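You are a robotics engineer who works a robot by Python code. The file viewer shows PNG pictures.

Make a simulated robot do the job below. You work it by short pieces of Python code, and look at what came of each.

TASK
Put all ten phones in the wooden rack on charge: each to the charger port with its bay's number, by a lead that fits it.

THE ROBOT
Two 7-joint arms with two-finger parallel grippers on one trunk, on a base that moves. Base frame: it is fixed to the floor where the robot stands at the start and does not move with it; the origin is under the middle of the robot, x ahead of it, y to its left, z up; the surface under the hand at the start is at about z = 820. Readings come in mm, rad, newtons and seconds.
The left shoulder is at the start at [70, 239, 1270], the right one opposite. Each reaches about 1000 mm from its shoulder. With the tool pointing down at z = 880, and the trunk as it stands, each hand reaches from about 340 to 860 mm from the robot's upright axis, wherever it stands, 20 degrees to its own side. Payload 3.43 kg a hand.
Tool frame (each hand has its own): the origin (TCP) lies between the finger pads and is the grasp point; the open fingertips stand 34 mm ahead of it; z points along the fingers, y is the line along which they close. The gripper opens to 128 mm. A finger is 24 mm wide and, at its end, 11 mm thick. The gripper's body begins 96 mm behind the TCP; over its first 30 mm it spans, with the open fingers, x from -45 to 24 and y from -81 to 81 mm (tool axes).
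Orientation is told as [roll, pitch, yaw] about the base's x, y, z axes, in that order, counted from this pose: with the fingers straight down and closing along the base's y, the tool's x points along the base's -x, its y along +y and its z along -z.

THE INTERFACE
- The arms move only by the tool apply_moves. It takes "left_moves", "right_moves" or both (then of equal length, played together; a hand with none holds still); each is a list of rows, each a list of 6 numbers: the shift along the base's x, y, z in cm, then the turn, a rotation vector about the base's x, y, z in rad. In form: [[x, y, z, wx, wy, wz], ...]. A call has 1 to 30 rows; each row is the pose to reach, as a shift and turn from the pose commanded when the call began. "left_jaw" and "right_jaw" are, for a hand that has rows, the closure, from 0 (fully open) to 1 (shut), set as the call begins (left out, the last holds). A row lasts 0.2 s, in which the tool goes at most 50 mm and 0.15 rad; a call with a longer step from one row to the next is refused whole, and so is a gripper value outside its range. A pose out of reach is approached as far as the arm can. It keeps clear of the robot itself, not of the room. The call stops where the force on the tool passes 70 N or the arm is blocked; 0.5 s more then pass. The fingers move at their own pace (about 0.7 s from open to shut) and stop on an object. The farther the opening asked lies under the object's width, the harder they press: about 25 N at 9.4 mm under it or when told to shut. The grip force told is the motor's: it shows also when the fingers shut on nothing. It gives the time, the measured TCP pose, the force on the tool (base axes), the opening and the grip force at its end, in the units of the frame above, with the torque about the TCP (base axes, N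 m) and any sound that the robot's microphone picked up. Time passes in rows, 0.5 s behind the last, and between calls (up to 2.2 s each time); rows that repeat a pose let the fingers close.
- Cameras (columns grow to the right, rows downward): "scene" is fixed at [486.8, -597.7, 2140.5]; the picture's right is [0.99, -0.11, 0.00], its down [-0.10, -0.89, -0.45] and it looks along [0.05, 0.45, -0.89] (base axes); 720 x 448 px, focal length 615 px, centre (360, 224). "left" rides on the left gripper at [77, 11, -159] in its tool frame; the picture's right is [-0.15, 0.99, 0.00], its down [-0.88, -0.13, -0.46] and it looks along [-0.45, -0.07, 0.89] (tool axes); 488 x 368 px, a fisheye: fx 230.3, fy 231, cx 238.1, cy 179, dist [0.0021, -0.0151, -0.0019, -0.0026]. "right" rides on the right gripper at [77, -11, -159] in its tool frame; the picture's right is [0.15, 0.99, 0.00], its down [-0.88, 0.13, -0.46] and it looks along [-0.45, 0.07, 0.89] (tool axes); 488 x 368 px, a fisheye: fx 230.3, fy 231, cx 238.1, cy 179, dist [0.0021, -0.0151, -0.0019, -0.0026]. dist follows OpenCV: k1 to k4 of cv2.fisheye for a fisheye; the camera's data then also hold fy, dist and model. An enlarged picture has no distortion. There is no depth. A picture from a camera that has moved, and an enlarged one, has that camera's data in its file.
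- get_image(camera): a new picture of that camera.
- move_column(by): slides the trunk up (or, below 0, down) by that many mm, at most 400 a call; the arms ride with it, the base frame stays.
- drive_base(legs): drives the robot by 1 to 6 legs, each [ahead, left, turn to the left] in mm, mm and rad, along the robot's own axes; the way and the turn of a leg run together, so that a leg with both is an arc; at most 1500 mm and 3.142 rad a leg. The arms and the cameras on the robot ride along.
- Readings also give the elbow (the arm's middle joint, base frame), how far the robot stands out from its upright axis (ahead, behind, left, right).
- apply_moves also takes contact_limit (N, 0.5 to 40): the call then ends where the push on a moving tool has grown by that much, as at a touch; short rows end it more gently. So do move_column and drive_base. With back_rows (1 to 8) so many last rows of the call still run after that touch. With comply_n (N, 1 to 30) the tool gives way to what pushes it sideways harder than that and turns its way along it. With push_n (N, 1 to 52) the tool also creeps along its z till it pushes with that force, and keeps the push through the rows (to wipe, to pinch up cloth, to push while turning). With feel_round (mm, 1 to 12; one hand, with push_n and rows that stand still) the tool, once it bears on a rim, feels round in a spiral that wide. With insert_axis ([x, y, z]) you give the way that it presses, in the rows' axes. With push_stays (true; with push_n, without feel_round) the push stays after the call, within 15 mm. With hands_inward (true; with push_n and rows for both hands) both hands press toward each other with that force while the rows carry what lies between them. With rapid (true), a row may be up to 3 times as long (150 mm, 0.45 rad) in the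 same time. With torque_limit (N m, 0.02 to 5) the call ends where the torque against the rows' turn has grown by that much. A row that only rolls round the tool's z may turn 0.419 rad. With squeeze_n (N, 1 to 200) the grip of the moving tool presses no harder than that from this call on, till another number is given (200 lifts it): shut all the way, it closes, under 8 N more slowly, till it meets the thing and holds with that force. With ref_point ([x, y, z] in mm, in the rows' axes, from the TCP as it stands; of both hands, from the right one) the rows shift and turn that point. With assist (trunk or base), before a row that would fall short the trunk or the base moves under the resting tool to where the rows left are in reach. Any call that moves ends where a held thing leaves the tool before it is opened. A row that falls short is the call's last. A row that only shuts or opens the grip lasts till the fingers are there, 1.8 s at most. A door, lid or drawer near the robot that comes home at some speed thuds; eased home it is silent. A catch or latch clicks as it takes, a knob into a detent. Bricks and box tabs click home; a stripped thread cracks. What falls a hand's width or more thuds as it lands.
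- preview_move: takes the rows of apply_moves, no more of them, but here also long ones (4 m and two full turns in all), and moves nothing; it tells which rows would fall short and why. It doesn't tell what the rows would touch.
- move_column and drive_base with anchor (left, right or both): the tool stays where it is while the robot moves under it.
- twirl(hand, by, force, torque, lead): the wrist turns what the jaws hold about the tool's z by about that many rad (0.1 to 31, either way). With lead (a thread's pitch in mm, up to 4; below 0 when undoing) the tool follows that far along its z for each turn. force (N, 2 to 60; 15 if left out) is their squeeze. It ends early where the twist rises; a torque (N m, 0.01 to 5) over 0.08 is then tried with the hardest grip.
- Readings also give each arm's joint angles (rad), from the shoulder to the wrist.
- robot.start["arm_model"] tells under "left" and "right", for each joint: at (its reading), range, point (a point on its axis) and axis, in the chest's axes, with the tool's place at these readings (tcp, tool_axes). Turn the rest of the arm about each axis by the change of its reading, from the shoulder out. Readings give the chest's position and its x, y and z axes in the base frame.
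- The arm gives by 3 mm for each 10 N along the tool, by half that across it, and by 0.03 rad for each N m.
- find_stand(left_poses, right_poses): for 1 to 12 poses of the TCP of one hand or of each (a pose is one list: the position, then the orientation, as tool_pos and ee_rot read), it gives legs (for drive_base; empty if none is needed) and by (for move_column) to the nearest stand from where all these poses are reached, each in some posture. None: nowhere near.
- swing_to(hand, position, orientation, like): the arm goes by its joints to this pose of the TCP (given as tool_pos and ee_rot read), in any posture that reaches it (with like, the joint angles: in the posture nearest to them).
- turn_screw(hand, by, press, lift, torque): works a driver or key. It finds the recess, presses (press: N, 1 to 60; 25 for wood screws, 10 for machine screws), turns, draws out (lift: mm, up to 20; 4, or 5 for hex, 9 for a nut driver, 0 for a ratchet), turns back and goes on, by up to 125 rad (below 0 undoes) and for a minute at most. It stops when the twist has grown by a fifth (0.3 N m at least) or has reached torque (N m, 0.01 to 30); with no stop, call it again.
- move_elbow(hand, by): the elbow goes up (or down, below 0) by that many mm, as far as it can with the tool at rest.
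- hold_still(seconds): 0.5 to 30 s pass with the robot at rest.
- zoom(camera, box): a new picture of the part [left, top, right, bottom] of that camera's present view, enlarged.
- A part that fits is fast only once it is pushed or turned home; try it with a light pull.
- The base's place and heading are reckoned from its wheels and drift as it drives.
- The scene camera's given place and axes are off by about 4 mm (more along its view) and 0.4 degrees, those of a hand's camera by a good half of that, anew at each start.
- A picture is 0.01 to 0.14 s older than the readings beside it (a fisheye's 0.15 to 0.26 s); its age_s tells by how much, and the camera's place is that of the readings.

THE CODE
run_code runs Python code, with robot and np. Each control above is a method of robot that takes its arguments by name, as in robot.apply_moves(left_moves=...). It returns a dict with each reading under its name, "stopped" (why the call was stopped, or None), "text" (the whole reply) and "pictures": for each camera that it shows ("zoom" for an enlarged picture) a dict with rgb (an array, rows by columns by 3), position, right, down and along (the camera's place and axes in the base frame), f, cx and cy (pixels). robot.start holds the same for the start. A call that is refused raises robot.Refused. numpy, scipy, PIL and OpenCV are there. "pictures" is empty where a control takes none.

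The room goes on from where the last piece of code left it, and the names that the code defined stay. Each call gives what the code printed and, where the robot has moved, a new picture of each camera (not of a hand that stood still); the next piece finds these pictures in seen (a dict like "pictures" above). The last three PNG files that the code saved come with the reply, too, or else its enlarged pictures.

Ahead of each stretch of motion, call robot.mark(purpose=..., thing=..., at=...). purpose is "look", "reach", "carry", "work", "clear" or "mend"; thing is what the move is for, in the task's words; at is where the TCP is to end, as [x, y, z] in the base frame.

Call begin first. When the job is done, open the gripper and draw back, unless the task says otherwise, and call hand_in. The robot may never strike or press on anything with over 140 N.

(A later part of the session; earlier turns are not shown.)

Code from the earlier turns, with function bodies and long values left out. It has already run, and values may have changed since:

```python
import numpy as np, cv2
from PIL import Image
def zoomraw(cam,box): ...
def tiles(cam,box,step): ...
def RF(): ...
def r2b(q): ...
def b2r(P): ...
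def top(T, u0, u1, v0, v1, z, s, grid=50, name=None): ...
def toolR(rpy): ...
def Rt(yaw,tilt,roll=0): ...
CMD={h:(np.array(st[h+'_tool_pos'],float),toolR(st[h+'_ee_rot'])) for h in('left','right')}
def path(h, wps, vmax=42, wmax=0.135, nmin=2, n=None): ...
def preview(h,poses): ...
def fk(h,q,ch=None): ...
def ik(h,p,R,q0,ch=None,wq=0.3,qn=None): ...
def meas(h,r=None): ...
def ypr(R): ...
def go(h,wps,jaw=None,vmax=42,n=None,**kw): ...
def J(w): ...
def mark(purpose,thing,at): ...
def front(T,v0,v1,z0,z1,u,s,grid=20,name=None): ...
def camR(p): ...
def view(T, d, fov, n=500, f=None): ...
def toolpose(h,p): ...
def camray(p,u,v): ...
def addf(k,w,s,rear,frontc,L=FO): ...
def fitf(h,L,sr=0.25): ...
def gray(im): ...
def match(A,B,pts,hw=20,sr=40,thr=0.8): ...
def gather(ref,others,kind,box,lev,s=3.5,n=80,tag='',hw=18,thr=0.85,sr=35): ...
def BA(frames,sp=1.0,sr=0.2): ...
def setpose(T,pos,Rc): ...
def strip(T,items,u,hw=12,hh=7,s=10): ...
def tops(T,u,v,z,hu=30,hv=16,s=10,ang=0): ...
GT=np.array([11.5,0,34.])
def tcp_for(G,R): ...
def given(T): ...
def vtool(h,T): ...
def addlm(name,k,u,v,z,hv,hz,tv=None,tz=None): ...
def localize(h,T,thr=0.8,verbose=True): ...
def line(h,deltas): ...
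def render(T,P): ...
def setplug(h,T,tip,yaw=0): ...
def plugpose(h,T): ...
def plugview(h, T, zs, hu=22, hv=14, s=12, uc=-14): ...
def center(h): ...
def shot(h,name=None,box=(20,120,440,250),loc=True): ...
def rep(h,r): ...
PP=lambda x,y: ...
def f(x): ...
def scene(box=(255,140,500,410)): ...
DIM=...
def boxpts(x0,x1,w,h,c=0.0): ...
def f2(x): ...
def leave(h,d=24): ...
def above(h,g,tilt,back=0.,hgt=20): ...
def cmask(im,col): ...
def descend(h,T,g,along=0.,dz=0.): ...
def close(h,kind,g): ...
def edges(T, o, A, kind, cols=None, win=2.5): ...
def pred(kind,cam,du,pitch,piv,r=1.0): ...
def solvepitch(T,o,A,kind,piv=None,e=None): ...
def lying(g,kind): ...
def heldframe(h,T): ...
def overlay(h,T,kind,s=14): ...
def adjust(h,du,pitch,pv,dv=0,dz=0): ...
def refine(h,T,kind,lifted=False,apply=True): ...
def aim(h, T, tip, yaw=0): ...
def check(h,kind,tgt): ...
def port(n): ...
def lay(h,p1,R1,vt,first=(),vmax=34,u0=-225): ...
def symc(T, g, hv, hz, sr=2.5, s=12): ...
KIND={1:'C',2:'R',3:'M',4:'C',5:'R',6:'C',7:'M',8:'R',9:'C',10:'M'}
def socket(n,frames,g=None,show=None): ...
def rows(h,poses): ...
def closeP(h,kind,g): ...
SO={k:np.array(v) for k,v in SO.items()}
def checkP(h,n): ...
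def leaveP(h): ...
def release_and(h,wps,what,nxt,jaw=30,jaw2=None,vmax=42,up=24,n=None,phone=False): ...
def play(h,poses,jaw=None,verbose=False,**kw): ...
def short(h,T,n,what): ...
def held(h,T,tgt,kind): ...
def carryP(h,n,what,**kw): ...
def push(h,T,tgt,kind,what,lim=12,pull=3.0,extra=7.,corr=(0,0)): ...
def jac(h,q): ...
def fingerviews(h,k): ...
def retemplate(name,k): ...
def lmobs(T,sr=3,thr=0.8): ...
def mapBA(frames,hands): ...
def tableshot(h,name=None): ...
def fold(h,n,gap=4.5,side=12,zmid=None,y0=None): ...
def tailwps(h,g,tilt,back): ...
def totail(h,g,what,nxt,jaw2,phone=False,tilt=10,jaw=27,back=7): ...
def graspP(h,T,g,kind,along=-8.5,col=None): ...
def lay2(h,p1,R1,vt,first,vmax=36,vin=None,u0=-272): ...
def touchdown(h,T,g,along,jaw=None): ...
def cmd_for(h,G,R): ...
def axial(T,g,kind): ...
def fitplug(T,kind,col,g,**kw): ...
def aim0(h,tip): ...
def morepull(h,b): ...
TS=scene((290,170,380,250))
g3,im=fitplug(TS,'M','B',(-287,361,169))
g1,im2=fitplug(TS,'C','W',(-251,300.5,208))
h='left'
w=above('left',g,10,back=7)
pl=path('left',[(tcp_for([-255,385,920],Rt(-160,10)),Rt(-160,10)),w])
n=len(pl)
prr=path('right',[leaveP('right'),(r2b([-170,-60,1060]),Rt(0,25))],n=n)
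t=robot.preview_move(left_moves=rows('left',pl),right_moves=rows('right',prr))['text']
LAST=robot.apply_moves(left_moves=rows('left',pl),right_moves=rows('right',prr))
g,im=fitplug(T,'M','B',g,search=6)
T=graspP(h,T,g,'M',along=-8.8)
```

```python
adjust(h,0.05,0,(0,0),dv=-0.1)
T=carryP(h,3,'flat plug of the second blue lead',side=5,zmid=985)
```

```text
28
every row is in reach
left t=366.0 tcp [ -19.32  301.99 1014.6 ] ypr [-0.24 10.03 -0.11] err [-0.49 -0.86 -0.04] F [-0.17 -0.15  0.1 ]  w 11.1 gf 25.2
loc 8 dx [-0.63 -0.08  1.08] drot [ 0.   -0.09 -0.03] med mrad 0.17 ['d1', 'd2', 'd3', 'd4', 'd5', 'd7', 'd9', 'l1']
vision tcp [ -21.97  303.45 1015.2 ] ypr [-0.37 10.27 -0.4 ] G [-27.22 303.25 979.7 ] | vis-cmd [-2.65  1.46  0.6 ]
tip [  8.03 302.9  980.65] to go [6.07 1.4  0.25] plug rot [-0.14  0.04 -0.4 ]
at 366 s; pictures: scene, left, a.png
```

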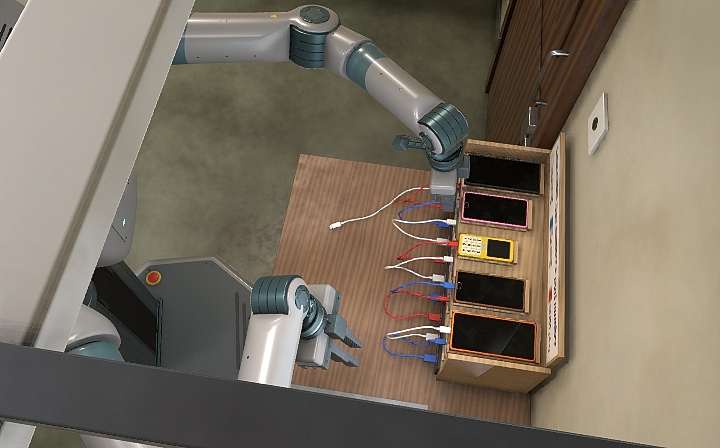

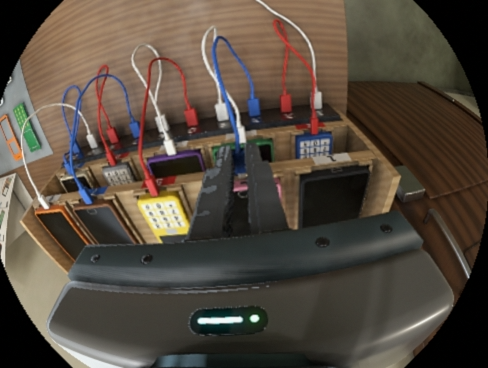

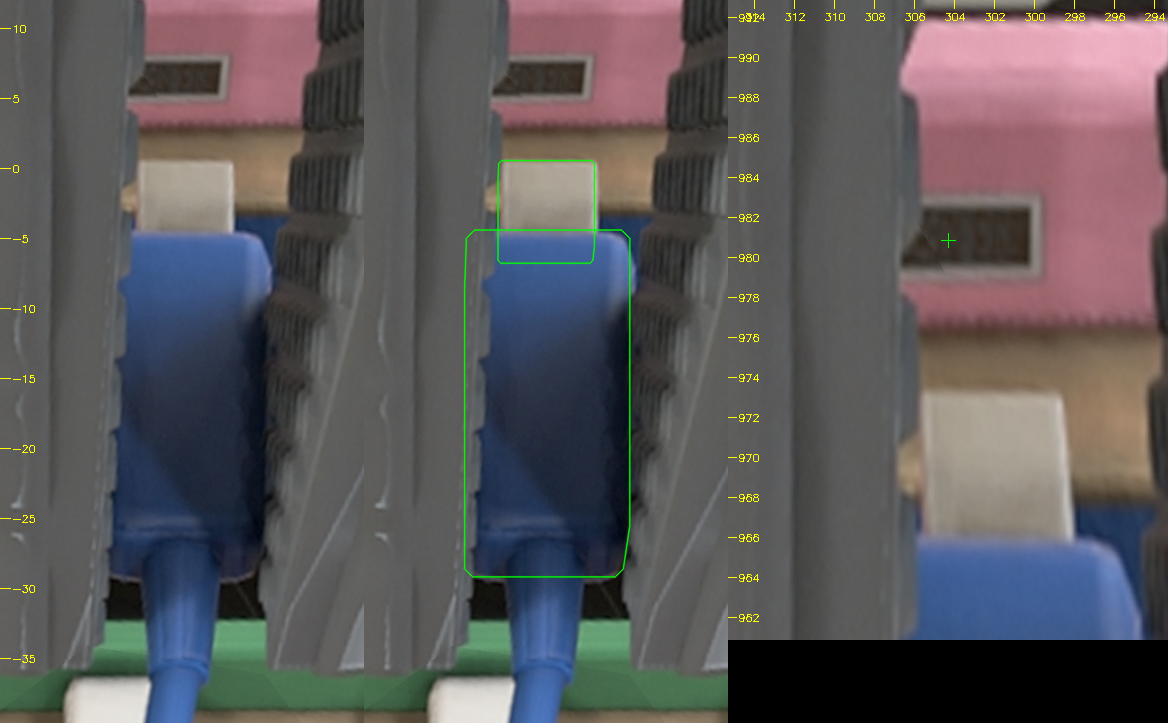

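```python
h='left'
adjust(h,0,0,(0,0),dv=-0.2)
T,ok=push(h,T,SO[3],'M','flat plug of the second blue lead into phone 3',pull=4,lim=13)
```

```text
>> heard: snap | stopped in row 15 (left hand): the force on the tool changed by as much as was asked; the commanded pose now lies on the row's line, as far along as the tool got
left t=369.5 tcp [  -4.66  301.78 1014.1 ] ypr [-0.01  9.11  0.11] err [-4.82 -1.81 -0.75] F [-6.8   0.66  0.2 ]  w 11.0 gf 25.5
advanced [14.65 -0.21 -0.5 ] needed 12.36983308836168
left t=370.4 tcp [  -6.04  303.06 1015.7 ] ypr [-0.07 10.26 -0.34] err [2.35 1.29 1.6 ] F [ 1.43  0.07 -1.3 ] Fmean [ 1.31  0.4  -1.29] w 11.0 gf 24.8
loc 8 dx [ 0.82 -0.77  0.86] drot [0.08 0.1  0.01] med mrad 0.14 ['d1', 'd2', 'd3', 'd4', 'd5', 'd7', 'd9', 'l1']
vision tcp [  -9.16  304.25 1015.63] ypr [-0.23 10.3  -0.4 ] G [-14.4  304.03 980.13] | vis-cmd [-3.12  1.19 -0.07]
snap tip rel [ 6.75 -0.72  0.19]
at 370 s; pictures: scene, left, a.png
```

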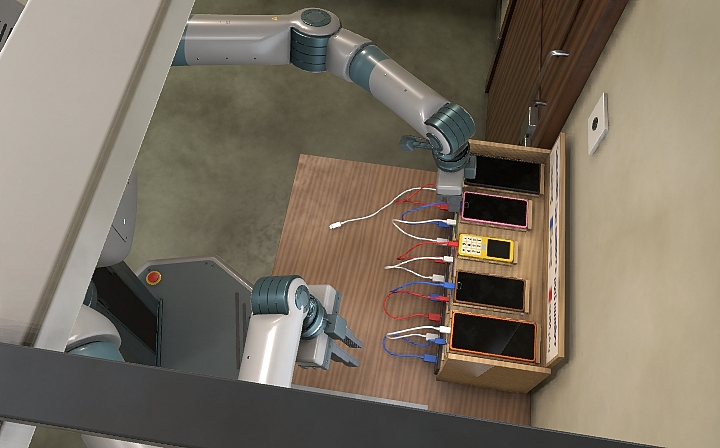

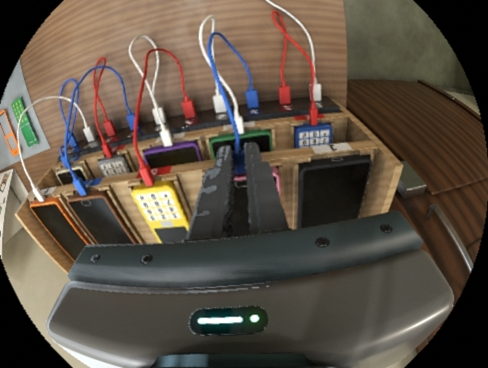

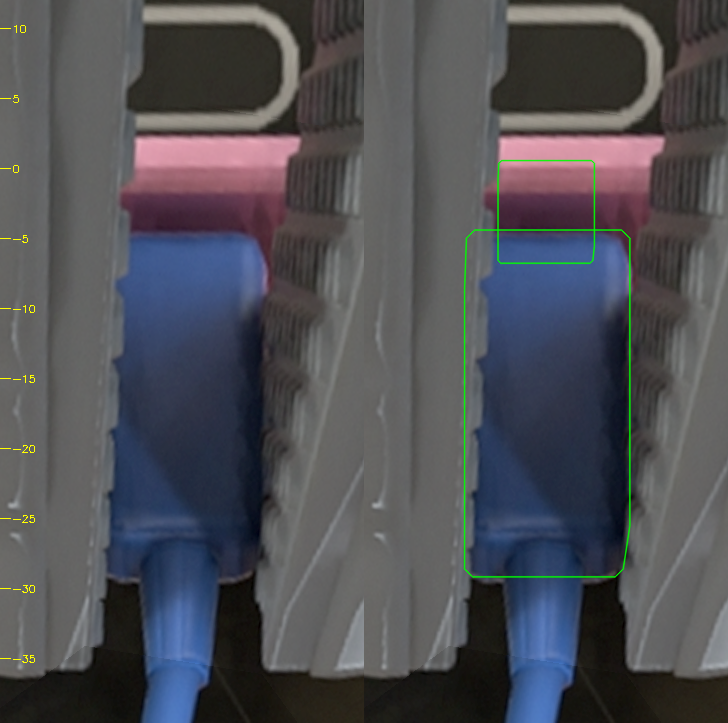

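```python
TS=scene((290,170,380,250)); g,im=fitplug(TS,'C','W',g1); print(g)
Image.fromarray(im).save('a.png')
print(SO, KIND)
```

```text
plug C W [-250.62  300.63  210.42] score 318
[-250.62  300.63  210.42]
{2: array([ 14.2 , 396.9 , 900.85]), 4: array([ 14.2 , 304.5 , 900.65]), 6: array([ 14.1 , 211.8 , 900.55]), 8: array([ 14.1 , 119.1 , 900.35]), 10: array([ 14.1 ,  26.45, 900.25]), 1: array([ 14.1, 396.9, 981. ]), 3: array([ 14.1, 304.3, 980.9]), 5: array([ 14.1, 211.7, 980.9]), 7: array([ 14.1 , 119.1 , 980.85]), 9: array([ 14.1,  26.5, 980.8])} {1: 'C', 2: 'R', 3: 'M', 4: 'C', 5: 'R', 6: 'C', 7: 'M', 8: 'R', 9: 'C', 10: 'M'}
at 370 s; pictures: a.png
```

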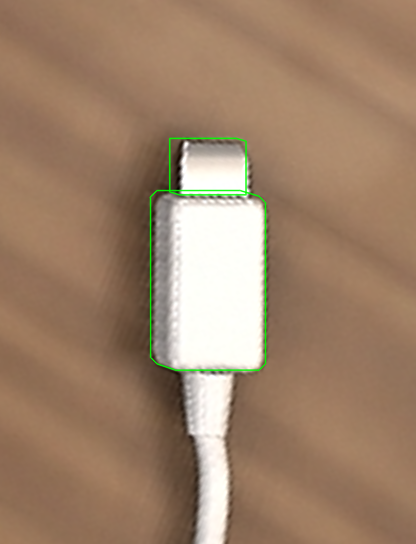

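```python
g=np.array(g)+[1,-3.5,0]
r=totail(h,g,'plug in phone 3','oval plug of the lead in port 1',24,jaw=23,phone=True)
g[2]-=360
T=shot(h,loc=False); g,im=fitplug(T,'C','W',g,search=6); print(g)
Image.fromarray(im).save('a.png')
```

```text
left t=371.0 tcp [  -6.93  304.07 1016.1 ] ypr [-0.07 10.26 -0.34] err [-0.89  1.    0.4 ] F [-0.04 -0.63  0.  ] Fmean [ 0.8   0.08 -0.31] w 22.9 gf 0.1
21 rows
left t=375.7 tcp [-247.58  297.66  874.5 ] ypr [-149.32    9.63    0.  ] err [-0.97 -3.2  -0.45] F [ 1.04  0.38 -0.5 ]  w 23.9 gf 0.1
vision tcp [-246.47  299.37  874.04] ypr [-149.57    9.84   -0.25] G [-241.79  302.29  838.58] | vis-cmd [ 1.11  1.71 -0.46]
plug C W [-250.77  296.86 -150.35] score 316
axial fix 0.50
[-251.21  296.61 -150.35]
at 376 s; pictures: scene, left, a.png
```

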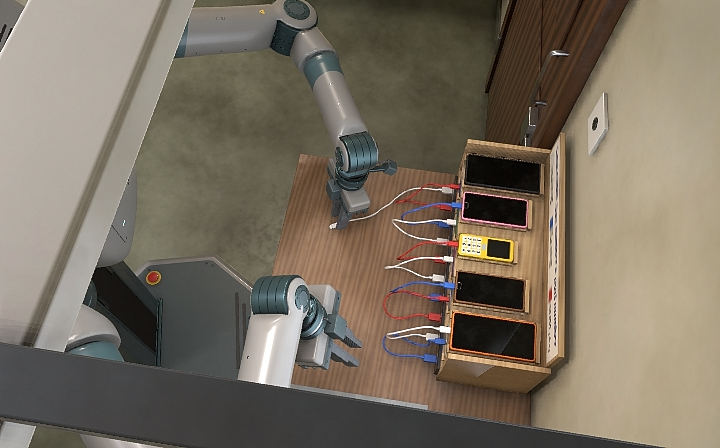

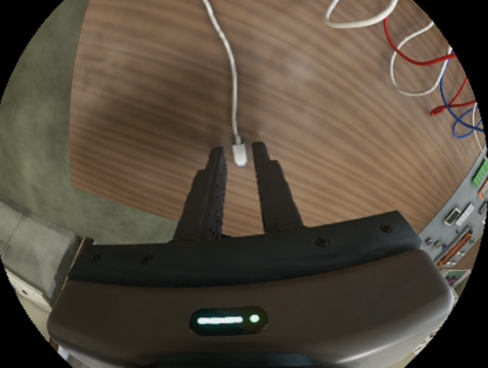

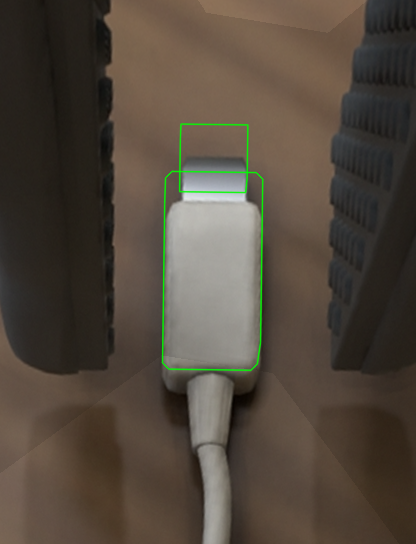

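```python
o,A=lying(g,'C');D=DIM['C'];cam=A.T@(T[0]['position']-o);print(cam,pred('C',cam,0,0,np.zeros(2)))
xs=np.arange(-45,12,0.05)
X,Y=np.meshgrid(xs,np.linspace(-2.5,2.5,9));im_=render(T,o+np.stack([X,Y,0*X],-1)@A.T).astype(float).mean(0).mean(1)
print(np.c_[xs[::10],im_[::10]].round(1)[50:100].T)
```

```text
[-134.32    8.38  193.15] [ -4.97 -29.8 ]
[[-20.  -19.5 -19.  -18.5 -18.  -17.5 -17.  -16.5 -16.  -15.5 -15.  -14.5 -14.  -13.5 -13.  -12.5 -12.  -11.5 -11.  -10.5 -10.   -9.5  -9.   -8.5  -8.   -7.5
   -7.   -6.5  -6.   -5.5  -5.   -4.5  -4.   -3.5  -3.   -2.5  -2.   -1.5  -1.   -0.5  -0.    0.5   1.    1.5   2.    2.5   3.    3.5   4.    4.5]
 [156.  157.9 158.7 160.  161.1 161.8 162.6 162.4 163.2 163.5 163.6 164.9 166.7 169.4 172.5 175.9 179.6 181.9 182.4 183.2 184.1 171.6 215.8 212.5 199.3 181.8
  166.6 153.2 141.6 130.1 114.3  88.6  73.9  89.3  93.   93.5  94.3  96.4  97.8  99.3  99.9 100.9 100.4 101.  101.1 100.9 101.3 101.7 101.6 102. ]]
at 376 s; pictures: none, as the robot has not moved
```

```python
a=np.radians(g[2]); g=np.array(g)-4.4*np.array([np.cos(a),np.sin(a),0]); print(g)
T=graspP(h,T,g,'C',along=-8.8)
```

```text
[-247.39  298.79 -150.35]
descend [  2.01   0.91 -15.18] dyaw -0.8
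>> stopped in row 13 (left hand): the force on the tool changed by as much as was asked; the commanded pose now lies on the row's line, as far along as the tool got
left t=378.8 tcp [-245.4   300.73  855.  ] ypr [-150.24    9.85   -0.17] err [0.17 2.15 4.48] F [-0.35  0.53  0.4 ]  w 23.9 gf 0.1
vision tcp [-243.9   301.18  856.06] ypr [-150.45    9.95   -0.49] G [-239.3   304.12  820.59] | vis-cmd [1.5  0.45 1.06]
z fix -0.10
plug C W [-252.71  295.63 -149.  ] score 315
axial fix -0.00
rear ahead of G 15.86, aside 0.77, yaw diff 1.5
tip in tool [-32.29   0.06  40.55]
left t=379.6 tcp [-245.4   301.15  855.1 ] ypr [-150.24    9.85   -0.29] err [-0.01  0.41  0.1 ] F [-0.9   0.28 -0.2 ] Fmean [-0.08  0.03  0.05] w 11.0 gf 25.1
vision tcp [-243.92  301.55  856.23] ypr [-150.42    9.98   -0.57] G [-239.36  304.53  820.76] | vis-cmd [1.49 0.4  1.13]
at 380 s; pictures: scene, left, a.png
```

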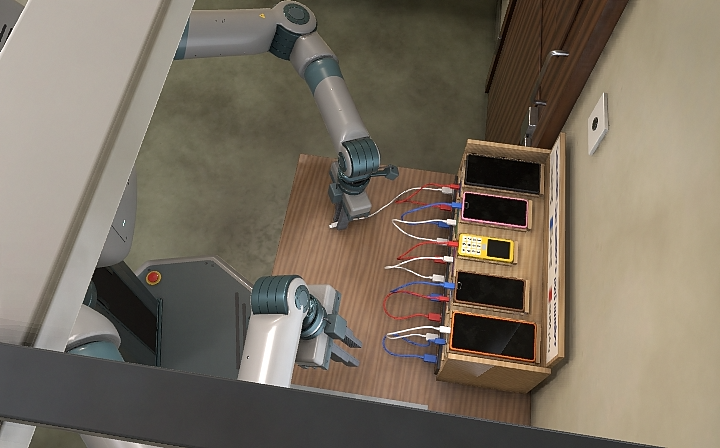

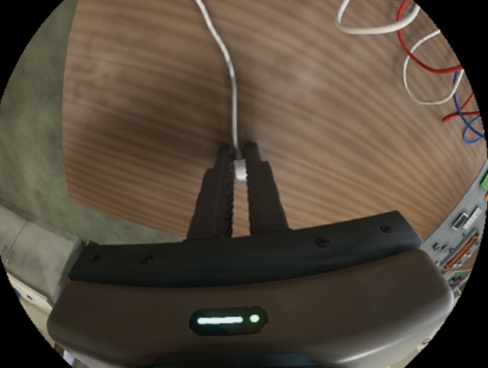

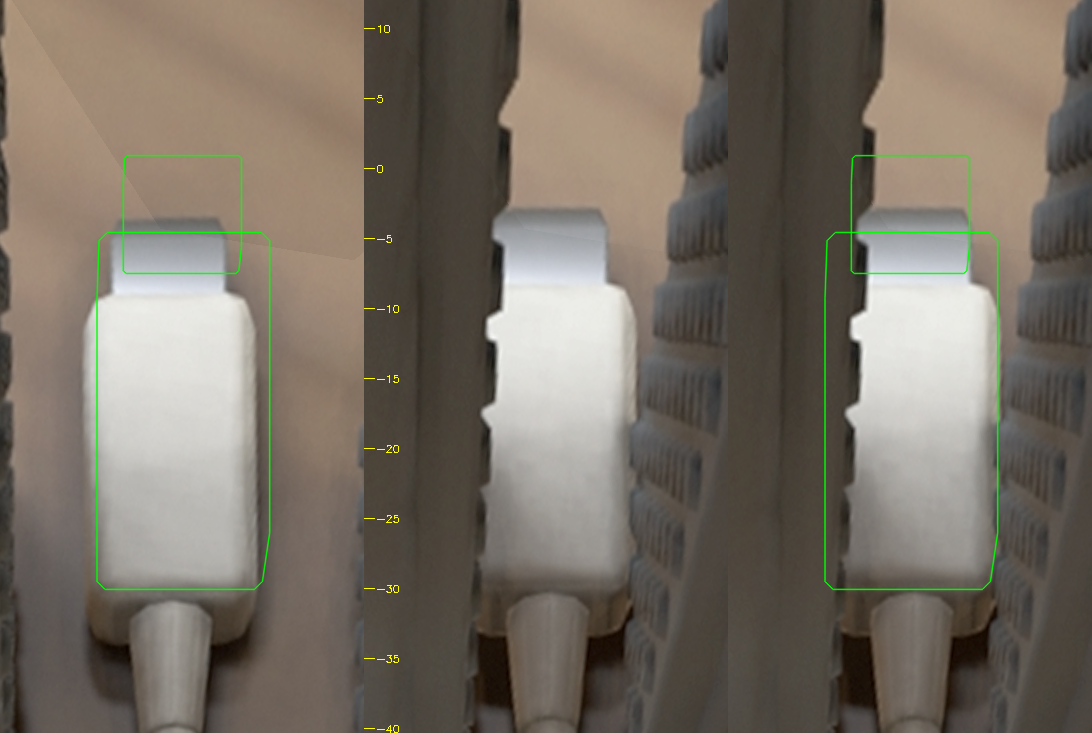

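```python
adjust(h,-3.7,0,(0,0))
ov=overlay(h,T,'C');Image.fromarray(ov).save('a.png')
z=robot.zoom(camera='scene',box=[360,160,480,250]);Image.fromarray(z['pictures']['zoom']['rgb']).save('b.png')
z=robot.zoom(camera='left',box=[150,0,400,130]);Image.fromarray(z['pictures']['zoom']['rgb']).save('c.png')
ps=fold(h,1,gap=6,side=15,zmid=985)
for p,R in ps: print(b2r(p+R@GT).round(0),ypr(R).round(0))
print(port(1),port(2))
```

```text
[-237.  304.  835.] [-147.   10.    0.]
[-231.  307.  856.] [-140.   10.    0.]
[-224.  312.  876.] [-133.   10.    0.]
[-216.  318.  894.] [-125.   10.    0.]
[-208.  324.  910.] [-117.   10.    0.]
[-199.  330.  925.] [-110.   10.    0.]
[-189.  336.  940.] [-102.   10.    0.]
[-178.  343.  955.] [-94.  10.  -0.]
[-167.  350.  968.] [-86.  10.  -0.]
[-156.  356.  979.] [-79.  10.   0.]
[-144.  361.  984.] [-71.  10.   0.]
[-133.  365.  985.] [-63.  10.   0.]
[-123.  368.  985.] [-56.  10.   0.]
[-112.  371.  984.] [-48.  10.   0.]
[-102.  374.  983.] [-40.  10.   0.]
[-91. 377. 983.] [-32.  10.  -0.]
[-79. 380. 982.] [-25.  10.  -0.]
[-67. 384. 982.] [-17.  10.  -0.]
[-54. 389. 981.] [-9. 10. -0.]
[-44. 393. 981.] [-3. 10. -0.]
[-38. 395. 981.] [ 0. 10. -0.]
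[-32. 395. 979.] [-0. 10. -0.]
[-29. 395. 979.] [-0. 10. -0.]
[  4.55 420.15 840.4 ] [  4.55 373.81 840.33]
at 380 s; pictures: a.png, b.png, c.png
```

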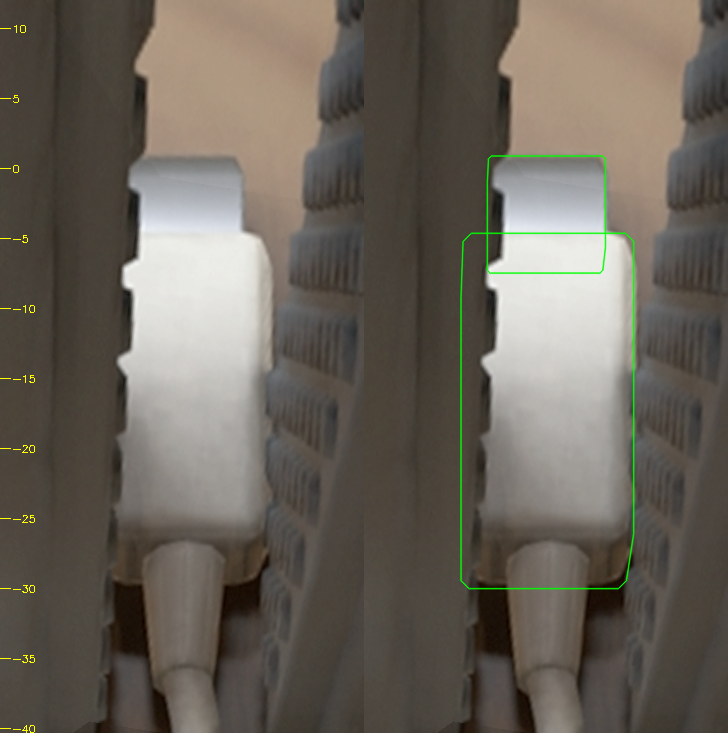

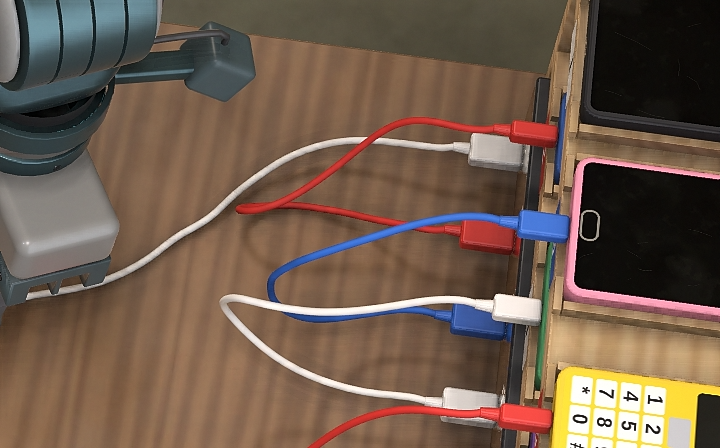

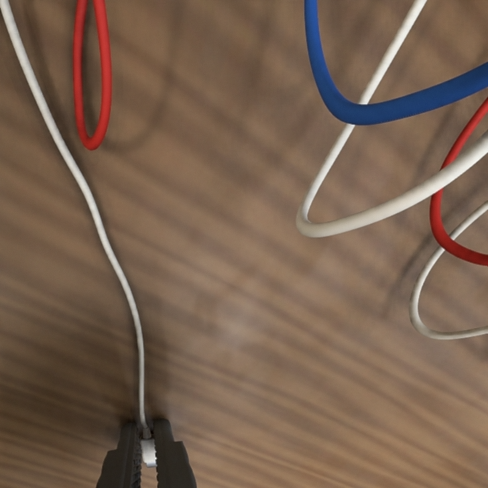

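```python
T=carryP(h,1,'oval plug of the first white lead',side=35,zmid=985)
```

```text
23
every row is in reach
left t=384.6 tcp [ -25.48  395.69 1013.5 ] ypr [-0.58  9.68  0.11] err [-1.56  0.21 -1.05] F [-0.83  1.54 -0.4 ]  w 11.1 gf 25.0
loc 4 dx [-1.67 -0.72  0.34] drot [-0.07  0.08  0.03] med mrad 0.08 ['d1', 'd2', 'd3', 'd7']
vision tcp [ -27.83  397.2  1015.22] ypr [-0.66  9.76 -0.19] G [-33.4  397.16 979.77] | vis-cmd [-2.35  1.51  1.72]
tip [  7.16 396.72 980.75] to go [6.94 0.18 0.25] plug rot [ 0.3   0.18 -0.6 ]
at 385 s; pictures: scene, left, a.png
```

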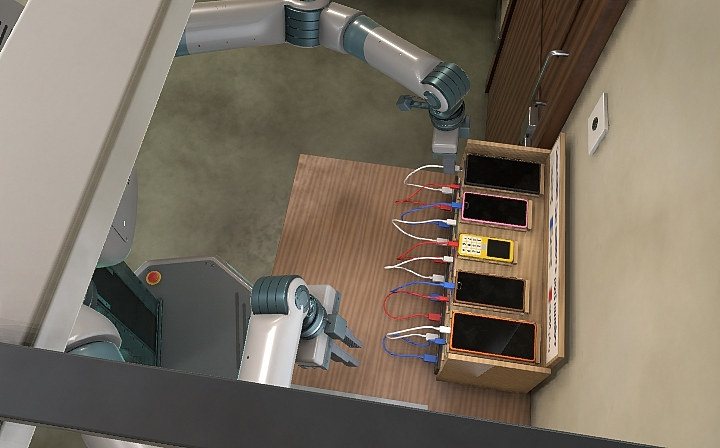

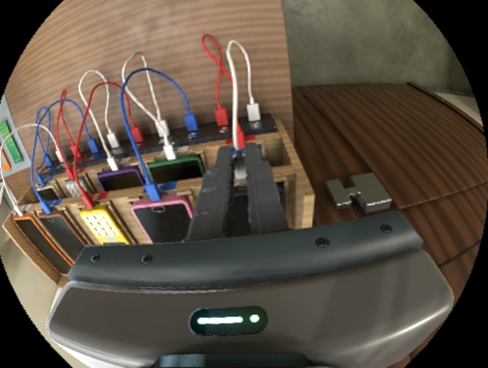

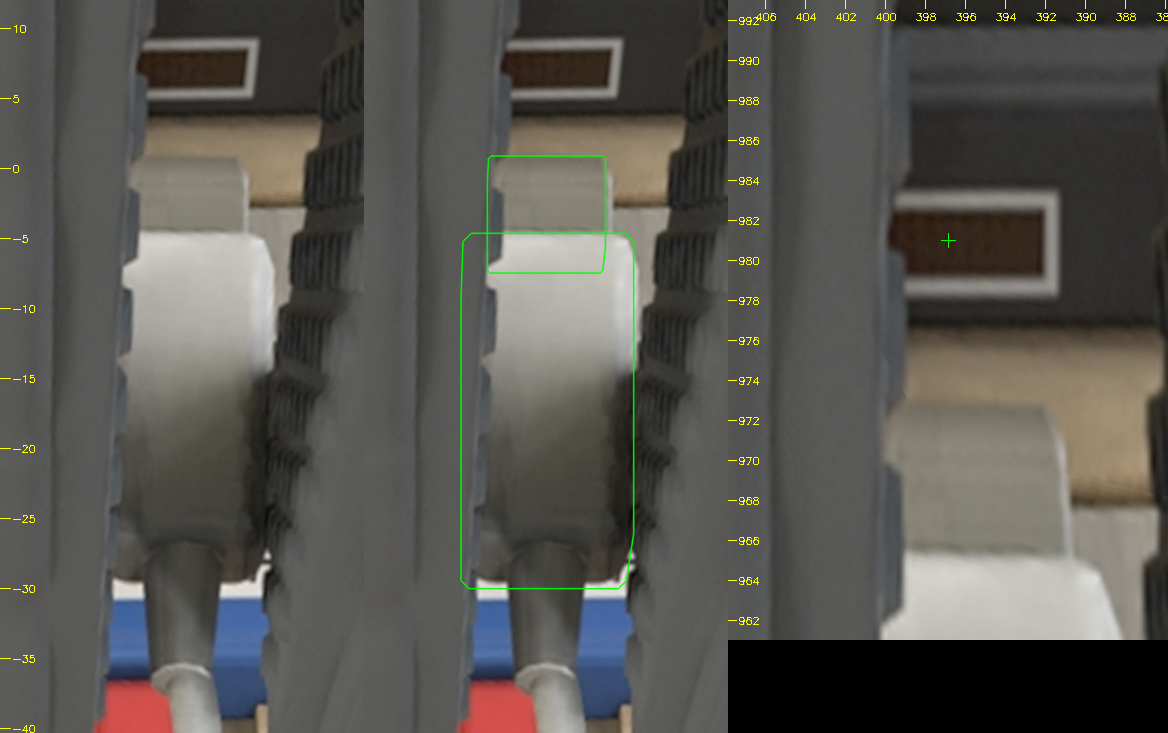

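```python
adjust(h,0,0,(0,0),dv=-0.3)
im=robot.get_image(camera='right')['pictures']['right']
Image.fromarray(im['rgb']).save('a.png')
P=r2b([8,397,981])-np.array(im['position']);x,y,z=P@im['right'],P@im['down'],P@im['along']
th=np.arctan2(np.hypot(x,y),z);px=238.1+230.3*th*x/np.hypot(x,y);py=179+231*th*y/np.hypot(x,y);print(px,py)
z=robot.zoom(camera='right',box=[int(px-25),int(py-25),int(px+25),int(py+25)]);Image.fromarray(z['pictures']['zoom']['rgb']).save('b.png')
```

```text
427.41749573564346 225.53711738911545
at 385 s; pictures: a.png, b.png
```

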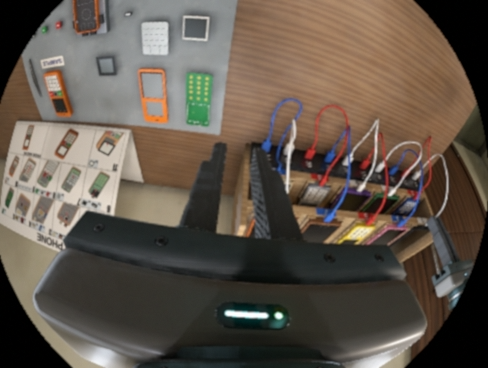

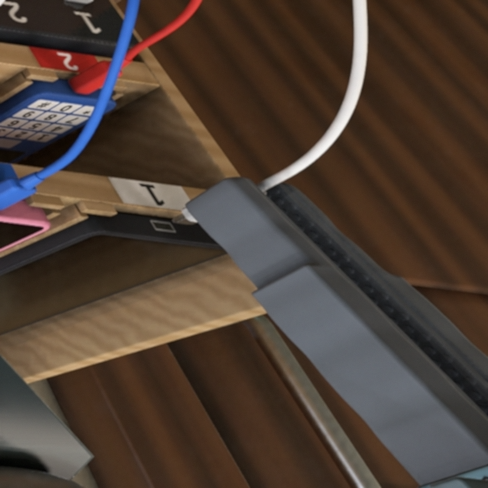

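```python
T,ok=push(h,T,SO[1],'C','oval plug of the first white lead into phone 1',pull=4,lim=13,corr=(-0.15,-0.2))
```

```text
>> heard: snap | stopped in row 15 (left hand): the force on the tool changed by as much as was asked; the commanded pose now lies on the row's line, as far along as the tool got
left t=388.1 tcp [ -10.41  395.48 1013.4 ] ypr [-0.53  8.65  0.23] err [-5.28 -0.53 -0.16] F [-5.77 -0.1  -0.1 ]  w 11.0 gf 24.9
advanced [15.07 -0.21 -0.1 ] needed 13.645737417762946
left t=389.0 tcp [ -10.9   395.35 1014.1 ] ypr [-0.07  9.8  -0.  ] err [ 2.89 -0.13  0.7 ] F [ 1.94  0.11 -1.2 ] Fmean [ 0.94 -0.1  -1.24] w 11.0 gf 25.2
loc 5 dx [-0.1   0.12  0.49] drot [ 0.03 -0.   -0.03] med mrad 0.08 ['d1', 'd2', 'd3', 'd7', 'd9']
vision tcp [ -13.4   397.18 1014.42] ypr [-0.12  9.88 -0.36] G [-18.9  396.98 978.95] | vis-cmd [-2.51  1.83  0.32]
snap tip rel [ 7.56 -0.29 -0.98]
at 389 s; pictures: scene, left, a.png
```

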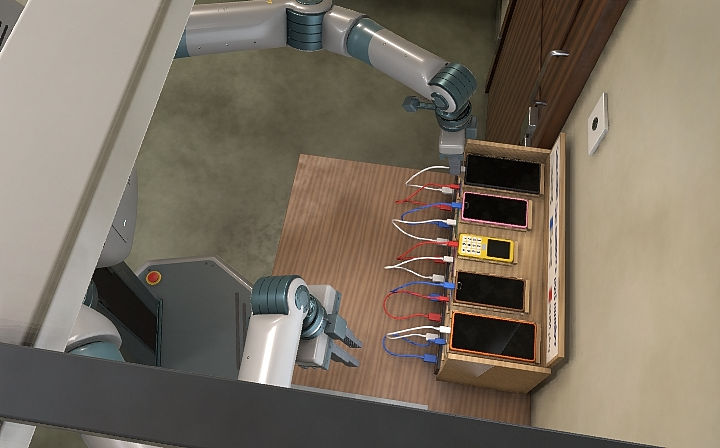

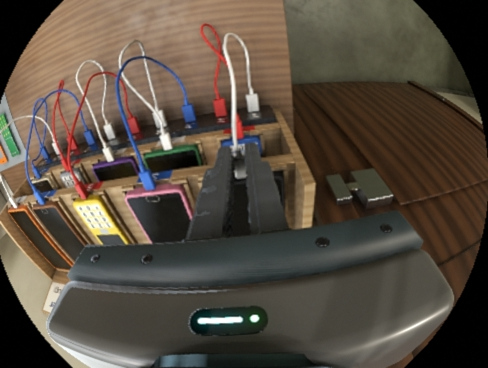

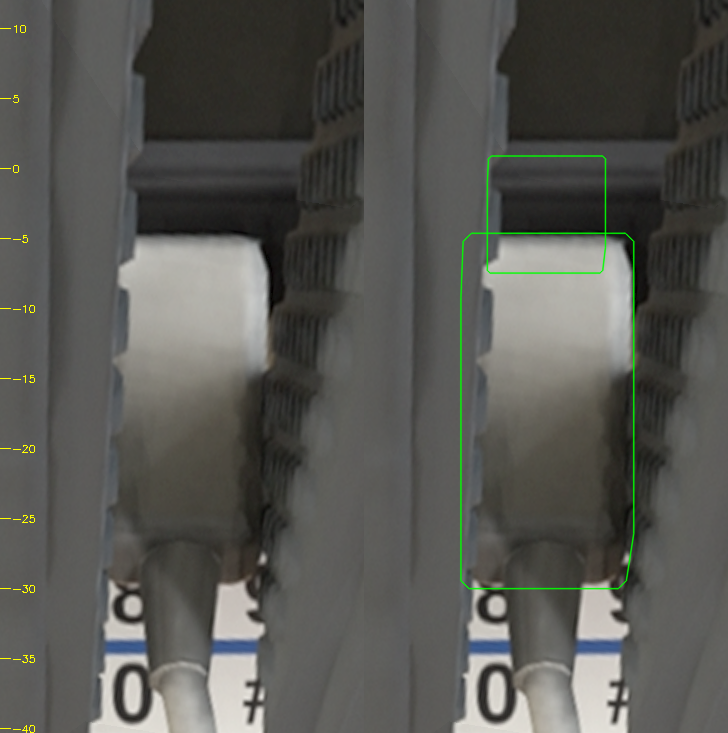

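```python
mark('work','light pull: oval plug in phone 1',CMD[h][0]+RF()@[-1.5,0,0])
print(morepull(h,1.5))
T=shot(h);tip,Rp=plugpose(h,T);print(tip-SO[1]);Image.fromarray(overlay(h,T,'C')).save('a.png')
```

```text
left t=389.9 tcp [ -12.4   395.57 1014.  ] ypr [-0.07 10.08 -0.23] err [-0.01  0.22 -0.1 ] F [ 6.97 -1.65 -0.9 ] Fmean [ 5.52 -1.05 -1.25] w 11.0 gf 24.7
5.5191031510728354
loc 5 dx [-0.01  0.69 -0.38] drot [ 0.04  0.01 -0.03] med mrad 0.06 ['d1', 'd2', 'd3', 'd7', 'd9']
vision tcp [ -14.4   397.27 1014.46] ypr [-0.14 10.22 -0.45] G [-19.69 397.02 978.96] | vis-cmd [-2.    1.7   0.46]
[ 6.77 -0.28 -0.73]
at 390 s; pictures: scene, a.png
```

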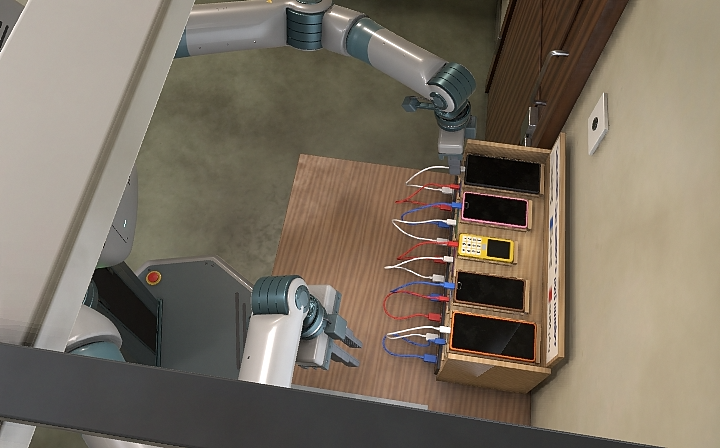

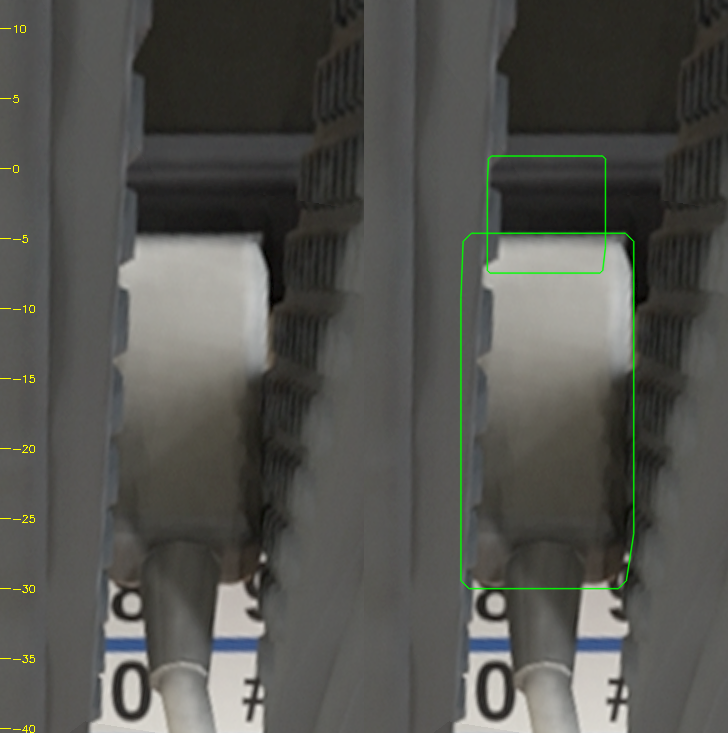

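```python
park=(r2b([-170,450,1060]),Rt(0,25))
mark('clear','plug in phone 1',park[0])
r=play('left',[CMD['left']],jaw=J(23))
T=shot(h);tip,Rp=plugpose(h,T);print(tip-SO[1])
a_=front(T,SO[1][1]-14,SO[1][1]+14,SO[1][2]-20,SO[1][2]+12,SO[1][0],20,grid=2);a_=np.clip(255*(a_/255.)**0.75,0,255).astype(np.uint8)
Image.fromarray(a_).save('a.png')
```

```text
left t=391.7 tcp [ -13.16  395.68 1013.  ] ypr [-0.07 10.2  -0.23] err [-0.75  0.11 -1.  ] F [-0.48 -0.13 -0.9 ] Fmean [ 0.81 -0.83 -0.46] w 22.9 gf 0.1
loc 4 dx [-0.27 -0.56  0.42] drot [ 0.01  0.01 -0.04] med mrad 0.08 ['d1', 'd2', 'd3', 'd7']
vision tcp [ -15.17  397.76 1014.07] ypr [-0.15 10.28 -0.54] G [-20.43 397.46 978.57] | vis-cmd [-2.02  2.08  1.07]
[ 6.02  0.14 -1.09]
at 392 s; pictures: scene, left, a.png
```

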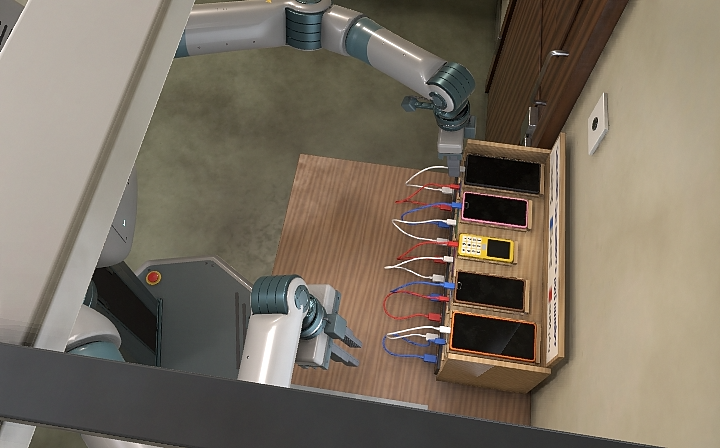

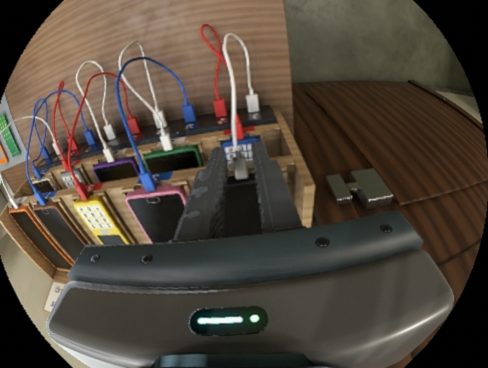

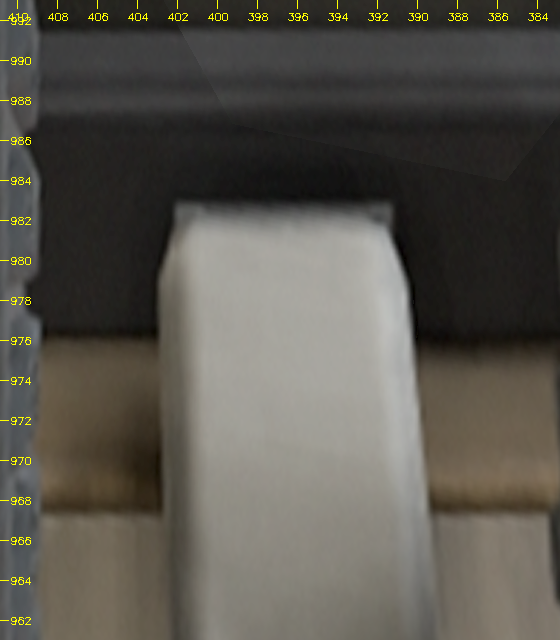

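```python
ims=[]
for n in (1,3,5,4,6):
    a_=front(T,SO[n][1]-14,SO[n][1]+14,SO[n][2]-20,SO[n][2]+12,SO[n][0],10,grid=4);ims.append(np.clip(255*(a_/255.)**0.75,0,255).astype(np.uint8))
Image.fromarray(np.hstack(ims)).save('a.png')
z=robot.zoom(camera='left',box=[215,150,265,200]);Image.fromarray(z['pictures']['zoom']['rgb']).save('b.png')
z=robot.zoom(camera='right',box=[402,200,452,250]);Image.fromarray(z['pictures']['zoom']['rgb']).save('c.png')
```

```text
at 392 s; pictures: a.png, b.png, c.png
```

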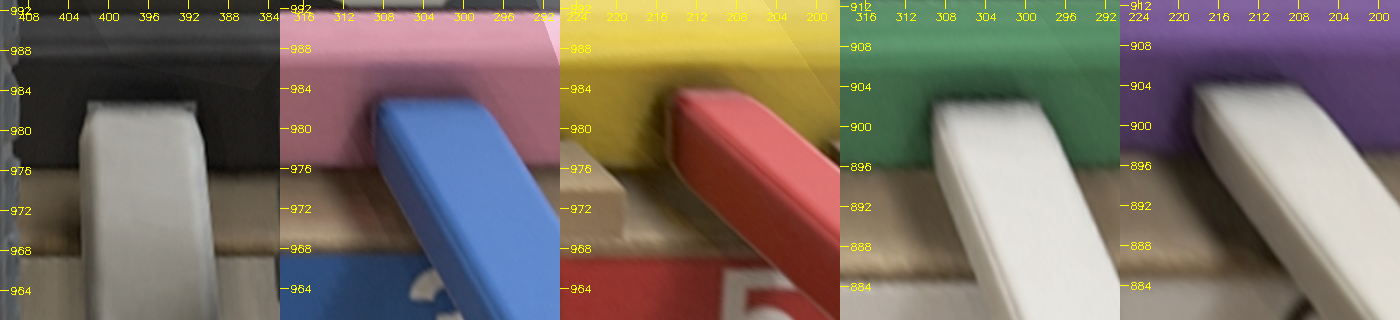

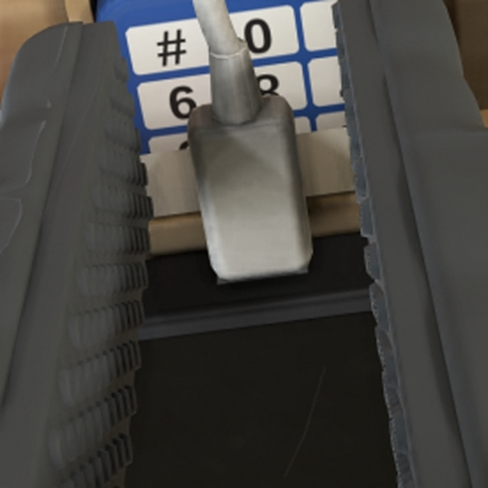

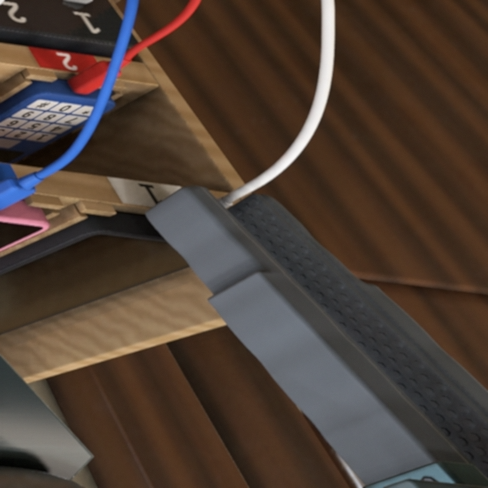

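```python
mark('work','press the oval plug in phone 1 fully home',CMD[h][0]+RF()@[1.5,0,0])
r=play(h,line(h,[[0.5,-0.3,0.3]]*3),jaw=1)
r=play(h,line(h,[[x,0,0] for x in (0.8,1.6,2.4,3.2,3.8,3.8)]),contact_limit=9)
T=shot(h);tip,Rp=plugpose(h,T);print(tip-SO[1]);Image.fromarray(overlay(h,T,'C')).save('a.png')
```

```text
left t=392.7 tcp [ -12.33  395.28 1014.4 ] ypr [-0.07 10.2  -0.23] err [ 0.33 -0.1   1.1 ] F [ 3.88 -0.2   0.3 ] Fmean [ 4.13 -0.42 -0.3 ] w 11.0 gf 25.1
left t=394.1 tcp [ -12.14  394.6  1015.  ] ypr [-0.01  9.63 -0.06] err [-3.62 -0.68  0.6 ] F [-2.72  0.1   0.2 ]  w 11.0 gf 24.7
loc 4 dx [-0.82 -0.85  0.88] drot [-0.07  0.02 -0.03] med mrad 0.06 ['d1', 'd2', 'd3', 'd7']
vision tcp [ -13.98  397.58 1014.46] ypr [-0.2   9.72 -0.47] G [-19.57 397.32 979.  ] | vis-cmd [-1.83  2.98 -0.54]
[ 6.89 -0.02 -1.04]
at 394 s; pictures: scene, left, a.png
```

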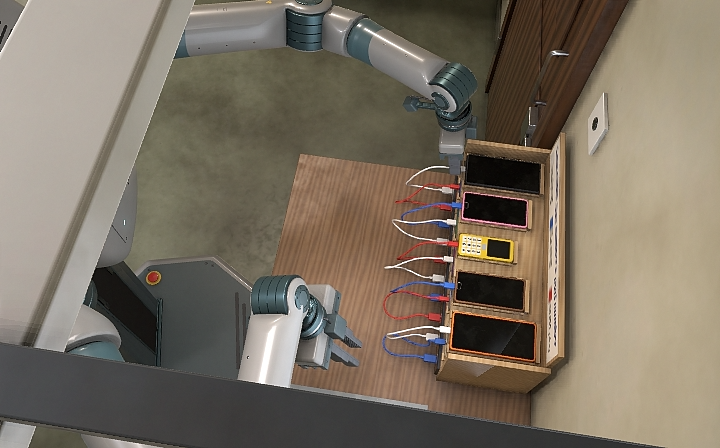

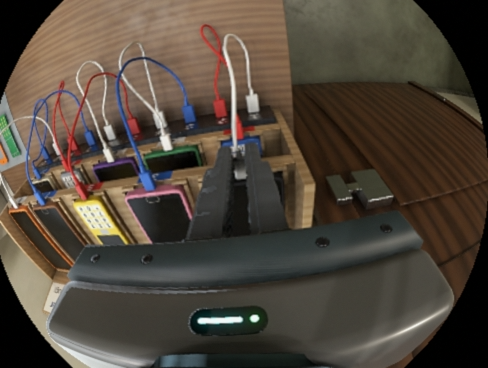

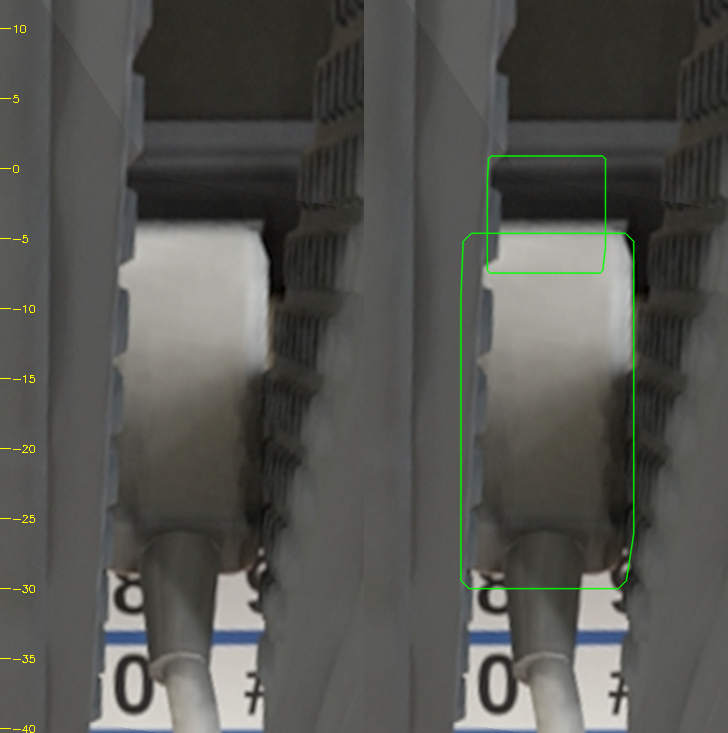

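```python
r=play(h,line(h,[[x,0,0] for x in (0.8,1.6,2.4,3.0,3.4,3.4)]),contact_limit=9)
T=shot(h);tip,Rp=plugpose(h,T);print(tip-SO[1]);Image.fromarray(overlay(h,T,'C')).save('a.png')
```

```text
left t=395.5 tcp [ -10.68  395.31 1014.5 ] ypr [-0.07  8.94  0.11] err [-1.93  0.7  -0.5 ] F [-11.78  -0.47   0.7 ]  w 11.0 gf 24.8
loc 5 dx [0.53 0.58 1.04] drot [ 0.01 -0.05  0.03] med mrad 0.06 ['d1', 'd2', 'd3', 'd7', 'd9']
vision tcp [ -12.81  397.29 1014.59] ypr [-0.22  9.04 -0.29] G [-18.83 397.14 979.2 ] | vis-cmd [-2.13  1.98  0.09]
[ 7.64 -0.2  -1.33]
at 396 s; pictures: scene, a.png
```

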